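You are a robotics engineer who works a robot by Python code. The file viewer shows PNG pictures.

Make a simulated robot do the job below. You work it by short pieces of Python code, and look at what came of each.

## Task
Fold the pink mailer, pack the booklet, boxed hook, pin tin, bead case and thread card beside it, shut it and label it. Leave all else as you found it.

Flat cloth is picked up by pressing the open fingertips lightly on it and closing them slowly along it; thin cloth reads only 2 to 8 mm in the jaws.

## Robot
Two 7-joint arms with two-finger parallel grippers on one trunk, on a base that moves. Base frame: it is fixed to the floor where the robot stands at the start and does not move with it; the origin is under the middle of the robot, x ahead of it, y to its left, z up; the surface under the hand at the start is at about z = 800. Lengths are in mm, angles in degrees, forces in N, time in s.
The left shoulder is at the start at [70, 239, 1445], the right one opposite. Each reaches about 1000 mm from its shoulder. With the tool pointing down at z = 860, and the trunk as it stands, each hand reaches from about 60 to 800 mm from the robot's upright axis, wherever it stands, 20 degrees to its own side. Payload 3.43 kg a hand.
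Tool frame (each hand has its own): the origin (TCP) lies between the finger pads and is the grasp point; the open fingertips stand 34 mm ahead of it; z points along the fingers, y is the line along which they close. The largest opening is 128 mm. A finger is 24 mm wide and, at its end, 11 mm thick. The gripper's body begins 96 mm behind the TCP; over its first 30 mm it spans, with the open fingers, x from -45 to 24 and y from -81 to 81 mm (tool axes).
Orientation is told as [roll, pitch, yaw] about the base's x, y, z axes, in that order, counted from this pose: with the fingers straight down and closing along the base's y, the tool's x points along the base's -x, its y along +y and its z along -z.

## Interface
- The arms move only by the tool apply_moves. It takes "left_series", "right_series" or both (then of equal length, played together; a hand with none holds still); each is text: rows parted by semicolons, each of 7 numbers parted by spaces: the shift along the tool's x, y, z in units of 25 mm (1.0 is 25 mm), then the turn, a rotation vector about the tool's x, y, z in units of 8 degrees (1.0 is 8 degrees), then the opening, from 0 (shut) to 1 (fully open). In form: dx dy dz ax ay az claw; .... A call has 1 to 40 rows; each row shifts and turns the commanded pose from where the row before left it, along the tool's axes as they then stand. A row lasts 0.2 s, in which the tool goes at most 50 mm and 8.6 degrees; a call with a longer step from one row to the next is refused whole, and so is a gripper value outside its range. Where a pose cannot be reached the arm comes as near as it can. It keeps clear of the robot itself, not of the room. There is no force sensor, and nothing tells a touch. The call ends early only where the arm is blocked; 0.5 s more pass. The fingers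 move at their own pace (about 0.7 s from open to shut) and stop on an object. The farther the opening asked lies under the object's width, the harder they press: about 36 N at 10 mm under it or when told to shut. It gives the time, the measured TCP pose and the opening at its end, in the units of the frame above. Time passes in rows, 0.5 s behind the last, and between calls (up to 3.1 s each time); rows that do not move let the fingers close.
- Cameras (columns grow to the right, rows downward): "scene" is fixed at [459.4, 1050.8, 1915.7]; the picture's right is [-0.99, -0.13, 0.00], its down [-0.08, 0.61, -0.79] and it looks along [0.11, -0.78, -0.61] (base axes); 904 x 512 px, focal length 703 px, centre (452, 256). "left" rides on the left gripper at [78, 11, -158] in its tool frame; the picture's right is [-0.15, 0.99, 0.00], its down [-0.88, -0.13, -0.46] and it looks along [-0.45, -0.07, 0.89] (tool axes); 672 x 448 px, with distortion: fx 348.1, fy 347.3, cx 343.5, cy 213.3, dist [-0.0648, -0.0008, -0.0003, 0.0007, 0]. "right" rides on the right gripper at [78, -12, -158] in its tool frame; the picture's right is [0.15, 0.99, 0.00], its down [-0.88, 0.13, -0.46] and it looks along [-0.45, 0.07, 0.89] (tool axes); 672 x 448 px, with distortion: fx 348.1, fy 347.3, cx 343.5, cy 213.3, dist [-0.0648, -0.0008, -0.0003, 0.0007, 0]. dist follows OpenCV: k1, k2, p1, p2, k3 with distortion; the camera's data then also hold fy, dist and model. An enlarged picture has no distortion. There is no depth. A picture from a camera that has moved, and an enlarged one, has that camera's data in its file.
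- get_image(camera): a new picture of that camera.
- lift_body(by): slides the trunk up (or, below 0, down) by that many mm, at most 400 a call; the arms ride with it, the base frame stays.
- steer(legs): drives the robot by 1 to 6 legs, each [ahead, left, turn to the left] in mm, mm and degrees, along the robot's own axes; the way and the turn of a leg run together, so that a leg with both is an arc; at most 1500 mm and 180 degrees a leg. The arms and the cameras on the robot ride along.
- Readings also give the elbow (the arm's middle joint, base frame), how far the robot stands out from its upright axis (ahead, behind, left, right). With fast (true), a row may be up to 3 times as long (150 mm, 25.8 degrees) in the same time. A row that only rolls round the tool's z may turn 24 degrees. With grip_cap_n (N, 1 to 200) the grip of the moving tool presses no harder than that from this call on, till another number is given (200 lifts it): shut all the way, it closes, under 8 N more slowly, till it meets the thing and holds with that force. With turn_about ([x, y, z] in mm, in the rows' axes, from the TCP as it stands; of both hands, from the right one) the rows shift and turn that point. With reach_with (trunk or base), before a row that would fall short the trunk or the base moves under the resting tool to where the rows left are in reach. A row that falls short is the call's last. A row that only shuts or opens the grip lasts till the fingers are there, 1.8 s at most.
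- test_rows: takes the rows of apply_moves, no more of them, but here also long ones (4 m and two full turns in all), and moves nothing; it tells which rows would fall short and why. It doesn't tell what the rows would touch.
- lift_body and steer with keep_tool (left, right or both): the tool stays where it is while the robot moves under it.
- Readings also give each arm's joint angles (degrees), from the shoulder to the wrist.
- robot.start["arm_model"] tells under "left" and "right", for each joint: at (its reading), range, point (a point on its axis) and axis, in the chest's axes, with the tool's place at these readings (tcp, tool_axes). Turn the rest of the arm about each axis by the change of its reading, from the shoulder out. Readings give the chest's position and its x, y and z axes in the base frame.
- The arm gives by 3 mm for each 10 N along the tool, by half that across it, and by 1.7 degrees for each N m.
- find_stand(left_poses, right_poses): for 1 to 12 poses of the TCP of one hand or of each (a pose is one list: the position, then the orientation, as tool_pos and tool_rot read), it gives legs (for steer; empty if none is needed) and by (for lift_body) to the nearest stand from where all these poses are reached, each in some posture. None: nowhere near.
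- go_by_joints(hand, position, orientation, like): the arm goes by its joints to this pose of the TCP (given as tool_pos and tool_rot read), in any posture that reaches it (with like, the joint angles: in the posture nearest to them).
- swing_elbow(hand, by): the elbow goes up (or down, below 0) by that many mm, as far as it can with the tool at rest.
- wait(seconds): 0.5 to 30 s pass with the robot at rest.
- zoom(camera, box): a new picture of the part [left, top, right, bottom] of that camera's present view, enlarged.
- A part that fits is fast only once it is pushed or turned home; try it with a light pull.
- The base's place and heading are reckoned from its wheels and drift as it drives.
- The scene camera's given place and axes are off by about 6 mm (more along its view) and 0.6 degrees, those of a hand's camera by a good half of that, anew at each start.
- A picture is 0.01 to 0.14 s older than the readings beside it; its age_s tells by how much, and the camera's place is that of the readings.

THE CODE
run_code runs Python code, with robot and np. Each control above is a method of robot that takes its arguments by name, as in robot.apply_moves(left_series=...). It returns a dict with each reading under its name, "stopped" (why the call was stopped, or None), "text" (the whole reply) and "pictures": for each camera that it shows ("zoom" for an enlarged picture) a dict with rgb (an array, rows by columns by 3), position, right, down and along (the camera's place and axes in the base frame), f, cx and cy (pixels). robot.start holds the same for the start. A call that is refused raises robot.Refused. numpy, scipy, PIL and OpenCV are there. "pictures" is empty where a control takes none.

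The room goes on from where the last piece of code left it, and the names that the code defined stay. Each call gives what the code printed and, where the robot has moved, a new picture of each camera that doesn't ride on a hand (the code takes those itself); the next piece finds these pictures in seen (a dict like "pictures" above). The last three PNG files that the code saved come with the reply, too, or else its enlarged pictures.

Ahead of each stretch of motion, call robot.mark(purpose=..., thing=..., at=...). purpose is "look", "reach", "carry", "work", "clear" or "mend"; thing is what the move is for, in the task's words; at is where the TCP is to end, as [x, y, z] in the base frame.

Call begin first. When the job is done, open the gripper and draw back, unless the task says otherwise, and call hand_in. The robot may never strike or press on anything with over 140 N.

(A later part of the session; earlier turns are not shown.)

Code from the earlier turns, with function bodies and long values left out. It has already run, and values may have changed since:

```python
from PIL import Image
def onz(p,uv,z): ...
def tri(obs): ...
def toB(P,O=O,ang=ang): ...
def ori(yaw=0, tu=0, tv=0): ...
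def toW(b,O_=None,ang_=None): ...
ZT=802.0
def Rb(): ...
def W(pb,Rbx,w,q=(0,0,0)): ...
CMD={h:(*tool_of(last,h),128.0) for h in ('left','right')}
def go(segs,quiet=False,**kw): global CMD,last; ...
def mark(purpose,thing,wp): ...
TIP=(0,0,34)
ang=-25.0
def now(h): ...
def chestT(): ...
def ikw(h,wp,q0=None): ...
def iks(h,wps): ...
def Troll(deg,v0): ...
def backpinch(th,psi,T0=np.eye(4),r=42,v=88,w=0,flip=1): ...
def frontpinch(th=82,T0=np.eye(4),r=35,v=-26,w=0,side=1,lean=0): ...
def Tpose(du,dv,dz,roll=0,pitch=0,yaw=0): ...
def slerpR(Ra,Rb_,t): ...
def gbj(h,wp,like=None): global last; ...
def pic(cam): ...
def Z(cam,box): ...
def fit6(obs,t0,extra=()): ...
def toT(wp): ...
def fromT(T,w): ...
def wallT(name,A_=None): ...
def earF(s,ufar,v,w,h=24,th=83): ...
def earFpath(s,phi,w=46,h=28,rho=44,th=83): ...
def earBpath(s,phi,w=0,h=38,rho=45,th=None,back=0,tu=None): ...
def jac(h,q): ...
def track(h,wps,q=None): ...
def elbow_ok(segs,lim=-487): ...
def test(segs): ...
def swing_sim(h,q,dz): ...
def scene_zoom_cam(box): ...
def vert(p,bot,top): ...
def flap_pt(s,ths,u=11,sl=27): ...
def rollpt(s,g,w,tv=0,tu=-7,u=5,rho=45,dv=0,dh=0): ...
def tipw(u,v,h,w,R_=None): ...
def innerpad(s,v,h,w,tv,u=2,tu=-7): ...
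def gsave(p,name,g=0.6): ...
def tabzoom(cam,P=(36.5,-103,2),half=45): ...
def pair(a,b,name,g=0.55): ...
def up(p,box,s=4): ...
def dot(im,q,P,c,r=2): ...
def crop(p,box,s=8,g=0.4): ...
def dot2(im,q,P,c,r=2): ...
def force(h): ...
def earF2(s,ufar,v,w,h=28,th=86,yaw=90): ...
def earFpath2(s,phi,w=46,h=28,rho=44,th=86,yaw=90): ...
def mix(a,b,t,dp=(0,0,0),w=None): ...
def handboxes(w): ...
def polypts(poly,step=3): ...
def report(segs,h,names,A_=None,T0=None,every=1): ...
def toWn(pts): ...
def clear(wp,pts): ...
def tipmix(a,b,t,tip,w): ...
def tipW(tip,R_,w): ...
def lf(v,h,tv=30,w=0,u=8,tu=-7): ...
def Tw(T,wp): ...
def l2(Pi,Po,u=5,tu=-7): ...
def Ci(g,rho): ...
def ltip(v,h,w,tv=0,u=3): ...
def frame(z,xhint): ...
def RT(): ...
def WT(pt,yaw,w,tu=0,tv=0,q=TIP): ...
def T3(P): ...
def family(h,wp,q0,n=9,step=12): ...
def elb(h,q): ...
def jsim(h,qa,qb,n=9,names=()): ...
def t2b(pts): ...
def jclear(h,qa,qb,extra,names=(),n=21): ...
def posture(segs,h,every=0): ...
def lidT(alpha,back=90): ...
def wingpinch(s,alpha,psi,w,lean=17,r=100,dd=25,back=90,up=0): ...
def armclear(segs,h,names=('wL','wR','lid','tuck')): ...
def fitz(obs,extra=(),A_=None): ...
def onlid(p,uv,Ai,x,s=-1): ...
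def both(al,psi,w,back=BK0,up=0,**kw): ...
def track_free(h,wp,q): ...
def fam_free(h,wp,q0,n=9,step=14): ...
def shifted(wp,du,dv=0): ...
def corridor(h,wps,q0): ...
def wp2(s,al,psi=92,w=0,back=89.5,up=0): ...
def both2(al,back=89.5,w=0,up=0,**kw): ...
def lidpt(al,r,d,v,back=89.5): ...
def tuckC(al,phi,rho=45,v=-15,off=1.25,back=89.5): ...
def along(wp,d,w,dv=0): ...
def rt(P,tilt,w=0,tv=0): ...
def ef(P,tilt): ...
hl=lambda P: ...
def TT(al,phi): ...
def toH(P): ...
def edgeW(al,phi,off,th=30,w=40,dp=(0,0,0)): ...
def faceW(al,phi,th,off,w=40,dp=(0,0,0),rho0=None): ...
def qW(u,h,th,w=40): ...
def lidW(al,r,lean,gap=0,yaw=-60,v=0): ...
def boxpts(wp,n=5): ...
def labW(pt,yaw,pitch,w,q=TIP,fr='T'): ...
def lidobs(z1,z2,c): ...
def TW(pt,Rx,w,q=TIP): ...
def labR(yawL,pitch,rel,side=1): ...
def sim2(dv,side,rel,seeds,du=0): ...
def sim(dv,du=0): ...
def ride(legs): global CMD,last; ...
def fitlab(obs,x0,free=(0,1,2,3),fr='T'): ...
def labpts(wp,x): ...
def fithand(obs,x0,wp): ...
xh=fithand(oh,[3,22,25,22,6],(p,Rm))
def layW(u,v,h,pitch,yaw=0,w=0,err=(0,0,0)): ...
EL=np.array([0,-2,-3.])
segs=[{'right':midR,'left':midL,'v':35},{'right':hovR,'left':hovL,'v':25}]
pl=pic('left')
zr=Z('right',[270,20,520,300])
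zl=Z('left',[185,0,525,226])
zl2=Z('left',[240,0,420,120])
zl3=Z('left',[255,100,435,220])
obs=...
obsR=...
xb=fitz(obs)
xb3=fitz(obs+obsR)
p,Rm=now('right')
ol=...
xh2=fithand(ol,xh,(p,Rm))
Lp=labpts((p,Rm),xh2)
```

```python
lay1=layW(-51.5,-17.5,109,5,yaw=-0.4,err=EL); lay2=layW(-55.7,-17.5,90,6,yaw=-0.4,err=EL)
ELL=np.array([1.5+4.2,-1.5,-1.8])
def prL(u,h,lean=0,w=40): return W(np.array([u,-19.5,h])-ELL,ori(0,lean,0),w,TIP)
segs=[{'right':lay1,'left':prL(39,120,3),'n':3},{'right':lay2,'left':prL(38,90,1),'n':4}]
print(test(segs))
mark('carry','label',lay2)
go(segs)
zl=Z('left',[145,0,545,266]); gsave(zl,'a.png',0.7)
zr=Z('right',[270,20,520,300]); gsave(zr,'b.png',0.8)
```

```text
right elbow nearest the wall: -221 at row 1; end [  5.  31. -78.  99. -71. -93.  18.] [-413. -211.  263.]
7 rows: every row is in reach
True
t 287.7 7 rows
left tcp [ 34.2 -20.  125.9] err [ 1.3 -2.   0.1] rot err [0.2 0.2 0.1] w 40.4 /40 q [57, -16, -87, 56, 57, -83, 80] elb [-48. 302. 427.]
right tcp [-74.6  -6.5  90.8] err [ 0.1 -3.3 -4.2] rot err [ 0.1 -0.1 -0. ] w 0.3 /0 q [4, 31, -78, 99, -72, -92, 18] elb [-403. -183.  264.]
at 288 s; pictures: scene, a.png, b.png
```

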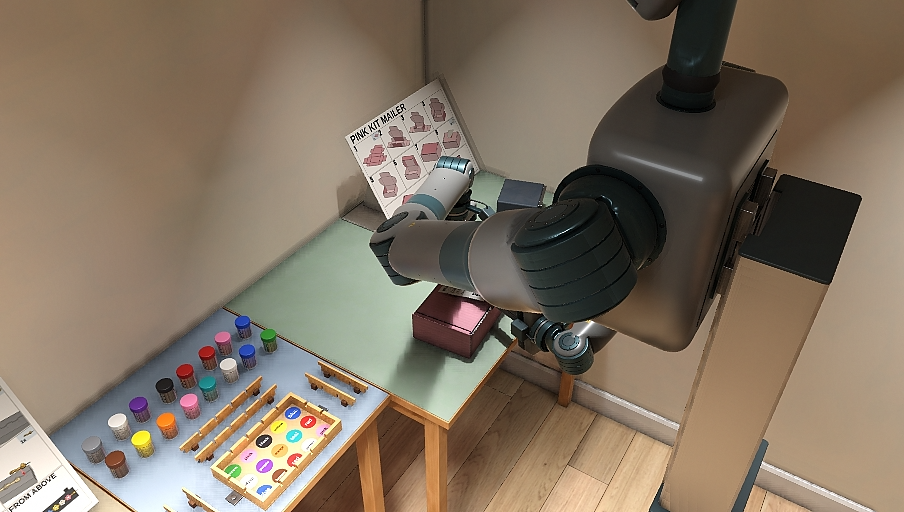

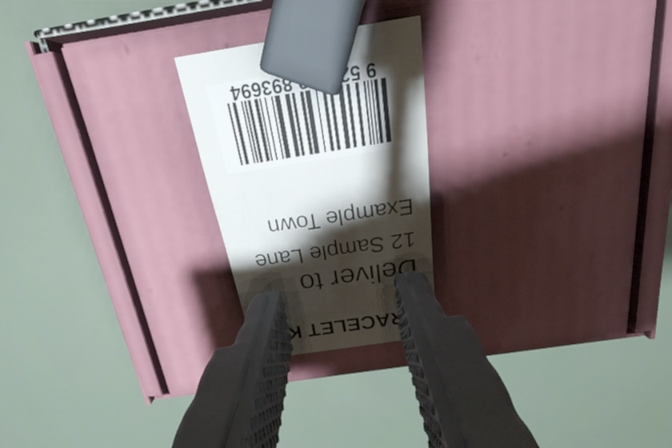

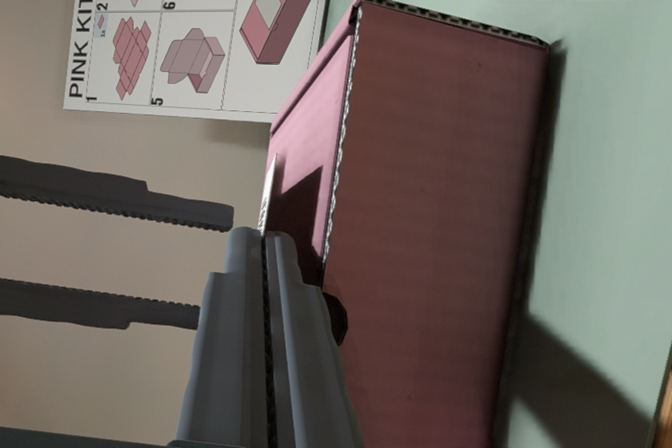

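```python
obs=[(zl,(62,44),lambda P:P['lid'][1]+[0,0,1]),(zl,(170,394),lambda P:P['lid'][0]+[0,0,1]),(zl,(627,332),lambda P:P['lid'][3]+[0,0,1]),(zl,(652,0),lambda P:P['lid'][[2,3]]+[0,0,1]),(zl,(268,10),lambda P:P['lid'][[1,2]]+[-1,0,0])]
xb=fitz(obs); Oi=toW([xb[0],xb[1],0])[:2]
def inb(uv,h): q=onz(zl,uv,ZT+xb[3]+h); return np.round(toB(q,Oi,ang+xb[2]),1)
print('near',inb((174,57),90),inb((421,16),90)); print('far edge',inb((292,355),74),inb((400,339),74)); print('sides',inb((243,315),74),inb((433,285),74))
p,Rm=now('left'); print('left tip',np.round(toB(p+Rm@TIP,Oi,ang+xb[2]),1),(p+Rm@TIP)[2]-ZT-xb[3])
```

```text
du,dv,da,dz [-2.27 -2.32  0.23 -0.9 ] {} res [ 0.3  0.2 -0.1 -0.7  0.6 -0.5  0.8  0.2  0.6 -0.1 -1.3]
near [-54.4 -56.8] [-53.8  20. ]
far edge [ 58.9 -41.6] [58.4  4.3]
sides [ 38.2 -58.1] [37.  19.6]
left tip [ 35.9 -17.4] 92.87216056448102
at 288 s; pictures: none, as the robot has not moved
```

```python
pA=prL(39,66.5)
mark('work','label',pA)
go([{'left':prL(39,76),'n':2},{'left':pA,'n':3}]); print(force('left'))
p0,R0_,_=CMD['right']; zt_=R0_[:,2]
o1_=(p0+np.array([0,0,1.]),R0_,6.); o2_=(p0+np.array([0,0,1.])-28*zt_,R0_,6.)
mark('clear','label',o2_)
go([{'right':o1_,'jump':True},{'right':o2_,'n':3}])
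zl=Z('left',[145,0,545,266]); gsave(zl,'a.png',0.7)
zr=Z('right',[270,20,520,300]); gsave(zr,'b.png',0.8)
```

```text
t 289.3 5 rows
left tcp [ 33.7 -19.6 105.4] err [ 0.4 -1.6  3.1] rot err [ 0.1 -0.  -0. ] w 40.4 /40 q [55, -17, -88, 54, 55, -80, 79] elb [-57. 301. 415.]
right tcp [-73.1  -7.3  91.8] err [ 1.7 -4.1 -3.2] rot err [ 0.   0.1 -0. ] w 0.3 /0 q [4, 31, -77, 98, -72, -92, 18] elb [-401. -182.  264.]
[-1. -6. 14.]
t 290.6 4 rows
left tcp [ 33.7 -19.6 105.4] err [ 0.4 -1.6  3.1] rot err [ 0.1 -0.1 -0. ] w 40.4 /40 q [55, -17, -88, 54, 55, -80, 79] elb [-58. 300. 416.]
right tcp [-99.1   5.6  95.2] err [ 0.7 -3.5 -3.5] rot err [ 0.   0.2 -0. ] w 6.5 /6 q [2, 31, -79, 100, -74, -95, 18] elb [-415. -181.  262.]
at 291 s; pictures: scene, a.png, b.png
```

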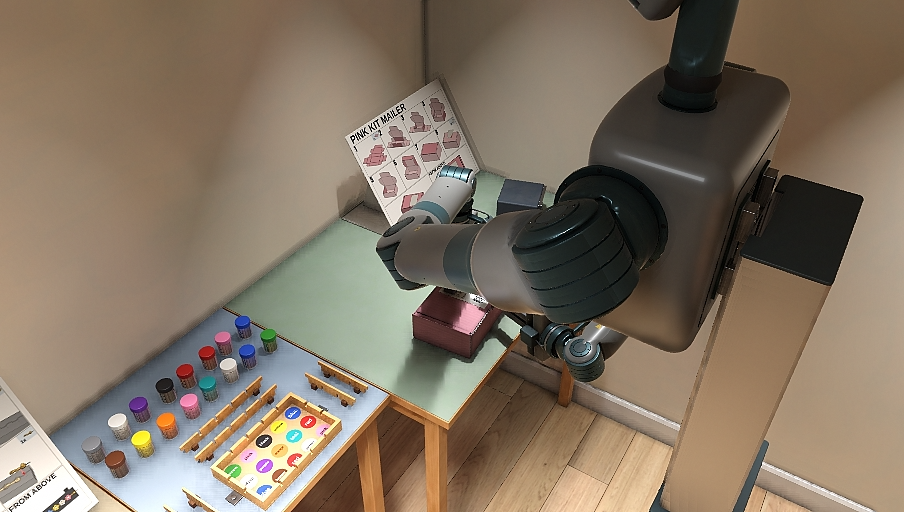

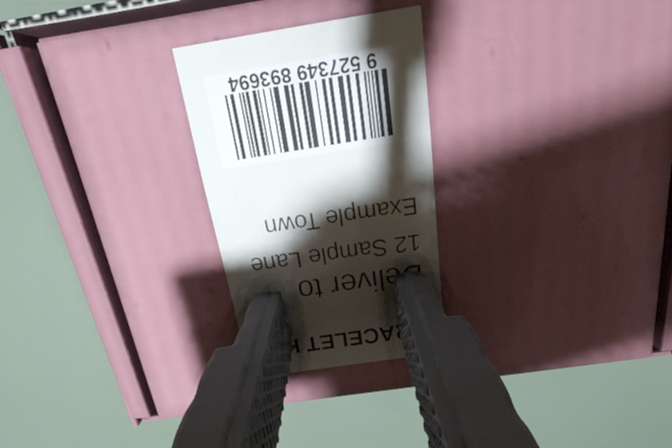

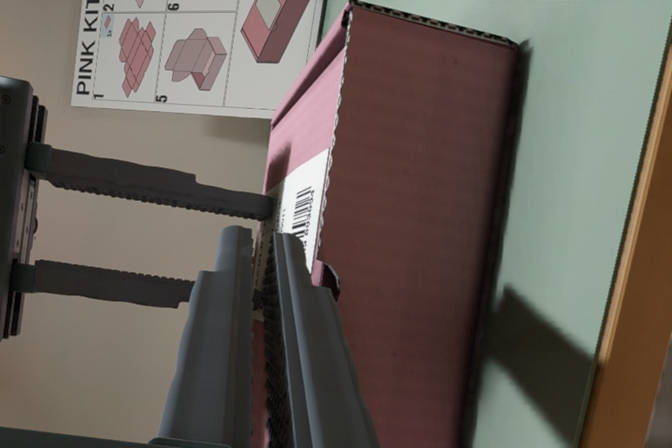

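```python
p0,R0_,_=CMD['right']
backR=(p0+Rb()@np.array([-62,0,30.]),R0_,70.); backR2=(p0+Rb()@np.array([-75,0,45.]),R0_,128.)
segs=[{'left':prL(36,78),'right':mix(CMD['right'],backR,0.3,w=10),'n':2},{'left':prL(2,77),'right':backR,'n':2},{'left':prL(1,65.3),'right':backR2,'n':3},{'left':prL(1,65.3),'n':2}]
print(test(segs)); posture(segs,'left'); posture(segs,'right')
mark('work','label',segs[-1]['left'])
go(segs); print(force('left'))
zr=Z('right',[270,0,560,300]); gsave(zr,'c.png',0.8)
segs=[{'left':prL(-2,77),'n':2},{'left':prL(-38,76),'n':2},{'left':prL(-39,64.3),'n':3},{'left':prL(-39,64.3),'n':2}]
mark('work','label',segs[-1]['left'])
go(segs); print(force('left'))
zl=Z('left',[145,40,545,306]); gsave(zl,'a.png',0.7)
zr=Z('right',[270,0,560,300]); gsave(zr,'b.png',0.8)
```

```text
right elbow nearest the wall: -234 at row 7; end [  -3.   34.  -82.  111.  -80. -101.   12.] [-471. -234.  274.]
9 rows: every row is in reach
True
left joint margins [115.   7.  58.  52. 108.  32.  87.] elbow v 303.0 314.0 u min -124.0 h min 403.0 end [ 53. -15. -89.  60.  54. -82.  84.]
right joint margins [ 63.  54.  65.  33.  84.  14. 156.] elbow v -234.0 -211.0 u min -471.0 h min 262.0 end [  -3.   34.  -82.  111.  -80. -101.   12.]
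t 292.5 9 rows
left tcp [ -4.4 -18.3 105.1] err [ 0.3 -0.3  4. ] rot err [-0.  -0.4 -0. ] w 40.4 /40 q [54, -15, -90, 62, 54, -82, 86] elb [-56. 310. 407.]
right tcp [-173.3    5.2  139.8] err [ 1.5 -3.9 -3.9] rot err [ 0.1 -0.1  0.1] w 128.2 /128 q [-6, 34, -79, 111, -82, -99, 12] elb [-475. -198.  277.]
[ 5.  5. 12.]
t 294.4 9 rows
left tcp [-44.1 -20.1 102.7] err [ 0.6 -2.1  2.6] rot err [-0.  -0.2 -0. ] w 40.4 /40 q [52, -15, -91, 68, 52, -84, 91] elb [-70. 315. 393.]
right tcp [-173.2    5.   139.9] err [ 1.6 -4.  -3.8] rot err [ 0.1 -0.1  0.1] w 128.2 /128 q [-6, 34, -79, 111, -82, -99, 12] elb [-475. -198.  277.]
[ 5. -0.  9.]
at 294 s; pictures: scene, c.png, a.png, b.png
```

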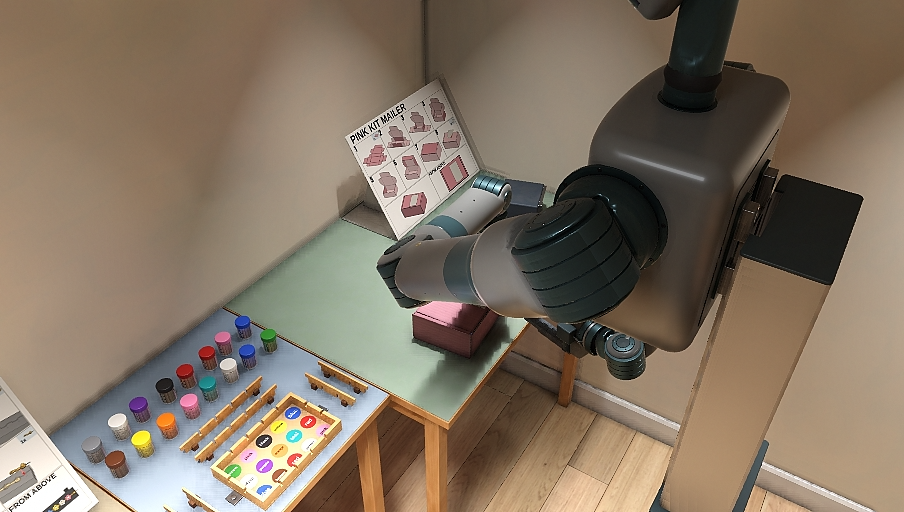

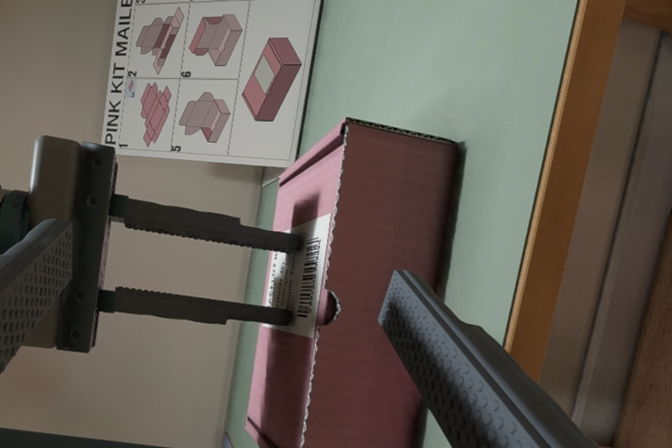

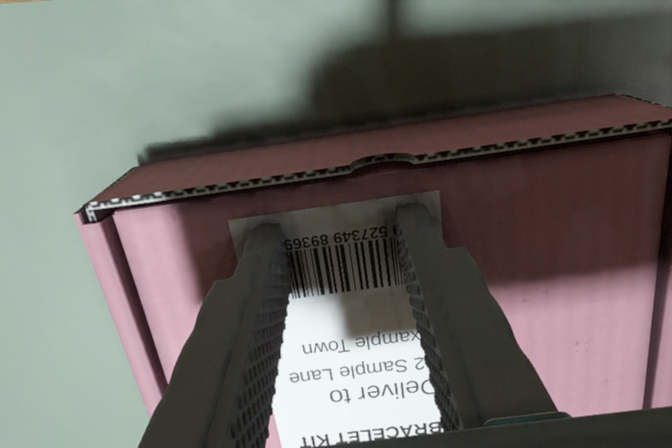

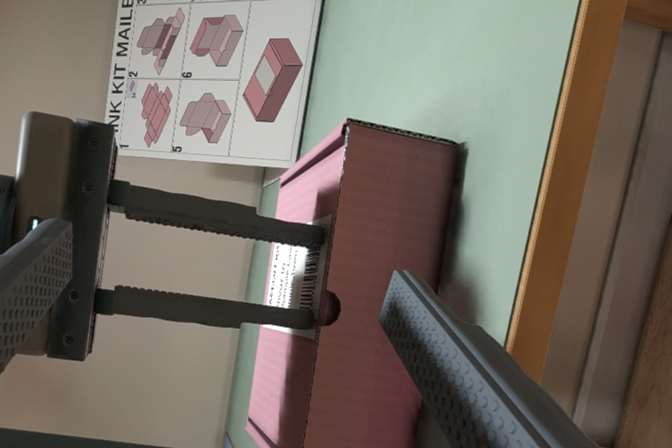

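```python
endL=W((35,25,185),ori(-10,3,0),128,TIP)
segs=[{'left':prL(-38,90),'n':2},{'left':endL,'v':35}]
print(test(segs)); posture(segs,'left')
mark('clear','pink mailer',endL)
go(segs)
pl=pic('left'); gsave(pl,'a.png',0.8)
zr=Z('right',[315,70,445,310]); gsave(zr,'b.png',0.8)
zs=Z('scene',[400,255,530,365]); gsave(zs,'c.png',0.8)
```

```text
6 rows: every row is in reach
True
left joint margins [107.   9.  56.  67.  99.  23.  80.] elbow v 319.0 367.0 u min -125.0 h min 397.0 end [ 63.  -7. -83.  74.  65. -92.  76.]
t 296.3 6 rows
left tcp [ 37.9  23.3 217.6] err [ 1.1 -1.7 -1.4] rot err [0.1 0.3 0.1] w 127.7 /128 q [64, -8, -84, 75, 65, -92, 77] elb [ -1. 362. 458.]
right tcp [-173.8    5.4  140.9] err [ 1.  -3.6 -2.8] rot err [ 0.1 -0.1  0.1] w 128.2 /128 q [-6, 34, -79, 111, -82, -99, 12] elb [-475. -196.  277.]
at 296 s; pictures: scene, a.png, b.png, c.png
```

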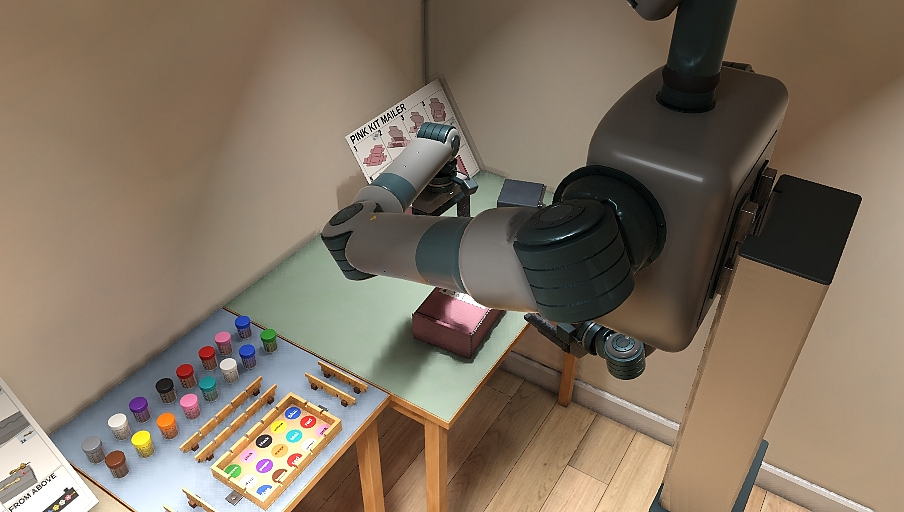

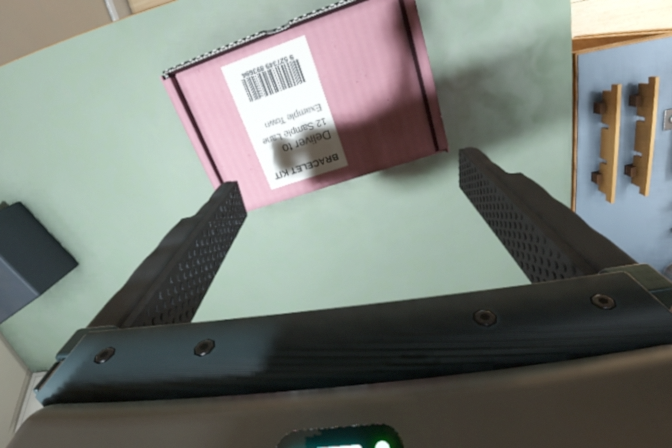

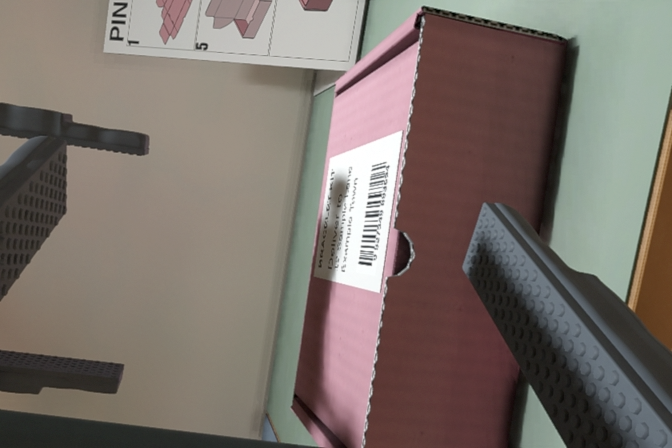

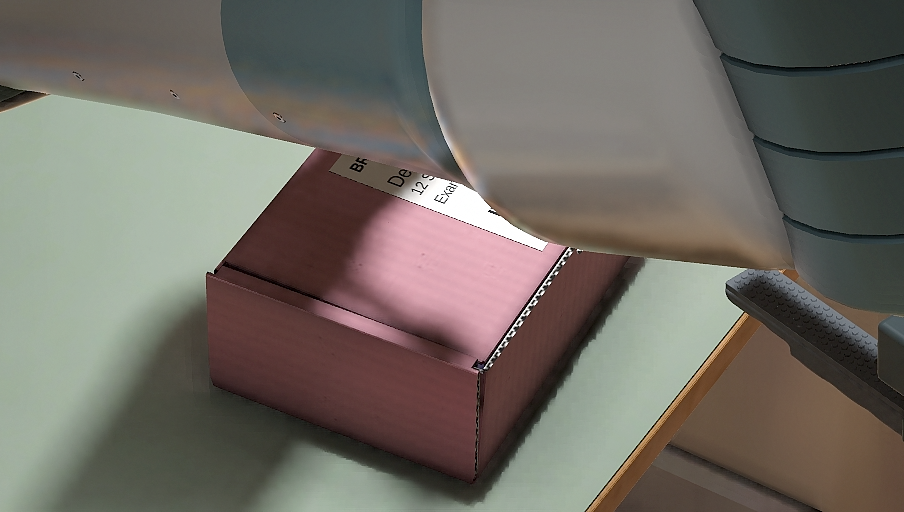

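```python
za=Z('left',[150,0,470,215]); r=robot.wait(seconds=6); last=r
zl=Z('left',[150,0,470,215]); gsave(zl,'a.png',0.8)
print('change',np.abs(za['rgb'].astype(int)-zl['rgb']).mean())
ps=pic('scene'); s0=robot.start['pictures']['scene']['rgb']
Image.fromarray(np.vstack([s0,ps['rgb']])).save('b.png')
zr=Z('right',[315,70,445,310]); gsave(zr,'c.png',0.8)
```

```text
change 7.046117665816326
at 302 s; pictures: scene, a.png, b.png, c.png
```

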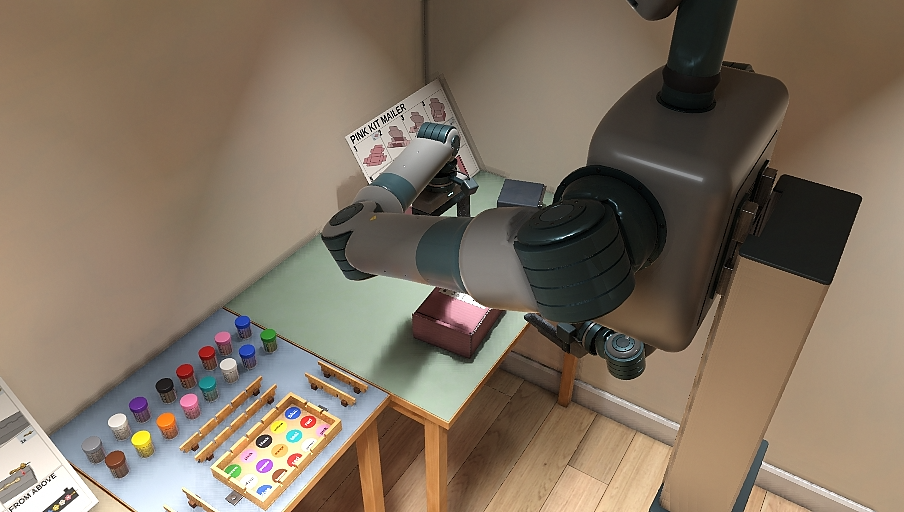

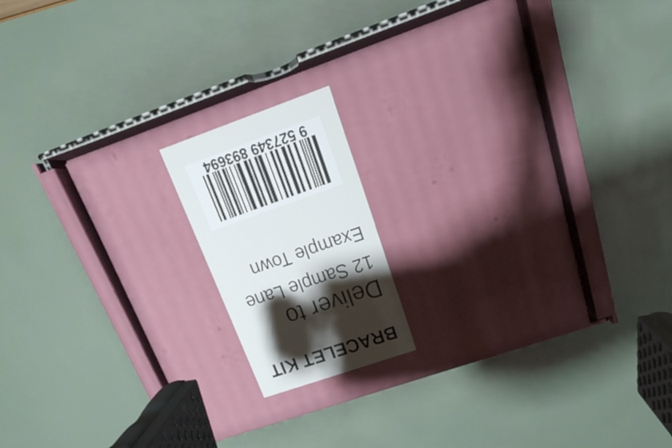

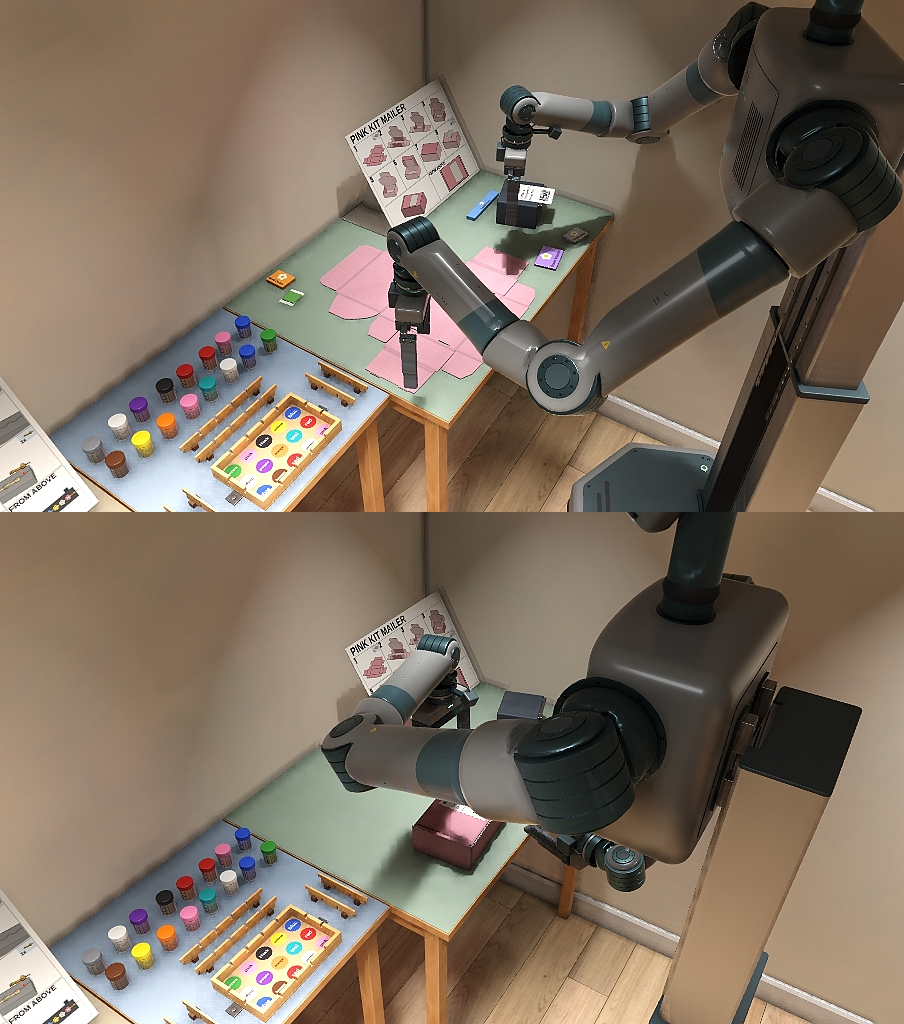

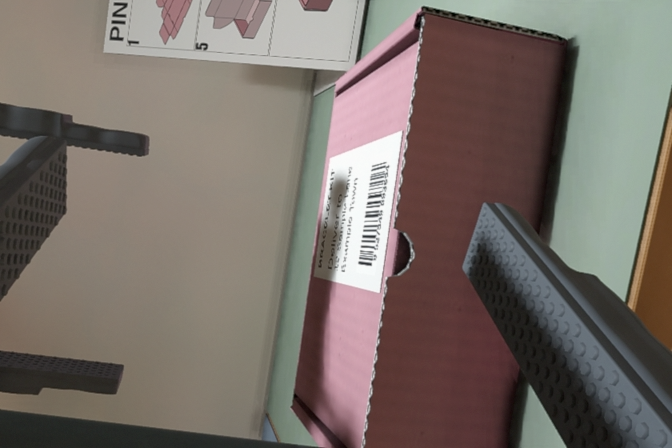

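```python
obs=[(zl,(65,161),lambda P:P['lid'][1]+[0,0,1]),(zl,(590,323),lambda P:P['lid'][3]+[0,0,1]),(zl,(516,0),lambda P:P['lid'][[2,3]]+[0,0,1]),(zl,(161,386),lambda P:P['lid'][[0,1]]+[0,0,1]),(zl,(220,440),lambda P:P['lid'][[0,3]]+[0,0,1]),
(zl,(39,158),lambda P:P['front'][1]),(zl,(248,77),lambda P:P['front'][2]),(zl,(298,61),lambda P:P['front'][5]),
(zr,(421,18),lambda P:P['front'][1]),(zr,(401,231),lambda P:P['front'][2]),(zr,(391,277),lambda P:P['front'][5]),(zr,(567,39),(-71,-109.5,0))]
xb=fitz(obs,('lid',)); Oi=toW([xb[0],xb[1],0])[:2]; al=90.5-xb[4]
for a,b in [((159,151),(402,131)),((329,86),(379,293)),((264,397),(331,157)),((415,350),(313,276))]:
    X,e=tri([(zl,a),(zr,b)]); print(np.round(toB(X,Oi,ang+xb[2]),1),round(X[2]-ZT-xb[3],1),e)
print('lid angle',al, last['left_gripper_width'],last['right_gripper_width'])
```

```text
du,dv,da,dz [ 0.18 -0.76 -0.13 -2.21] {'lid': 89.5} res [ 1.8  0.5 -0.7  1.3  0.8  0.5  0.1  4.7 -0.4 -0.8  0.   0.2 -0.8  0.2
  0.1 -0.  -1.2  0.1 -0.4 -1.2  1.6  1.2  2.9 -0.   0.9  1.5  0.9 -1.1
 -1.7  0.7]
[-57.7 -57.4] 70.5 [0.5, 0.5]
[-58.2  19. ] 70.5 [0.2, 0.2]
[ 56.5 -58. ] 73.4 [0.3, 0.3]
[56.2 18.6] 74.4 [0.1, 0.1]
lid angle 1.0463128831358404 127.7 128.2
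at 302 s; pictures: none, as the robot has not moved
```

Request:
hand_in()

```text
Handed in.
```

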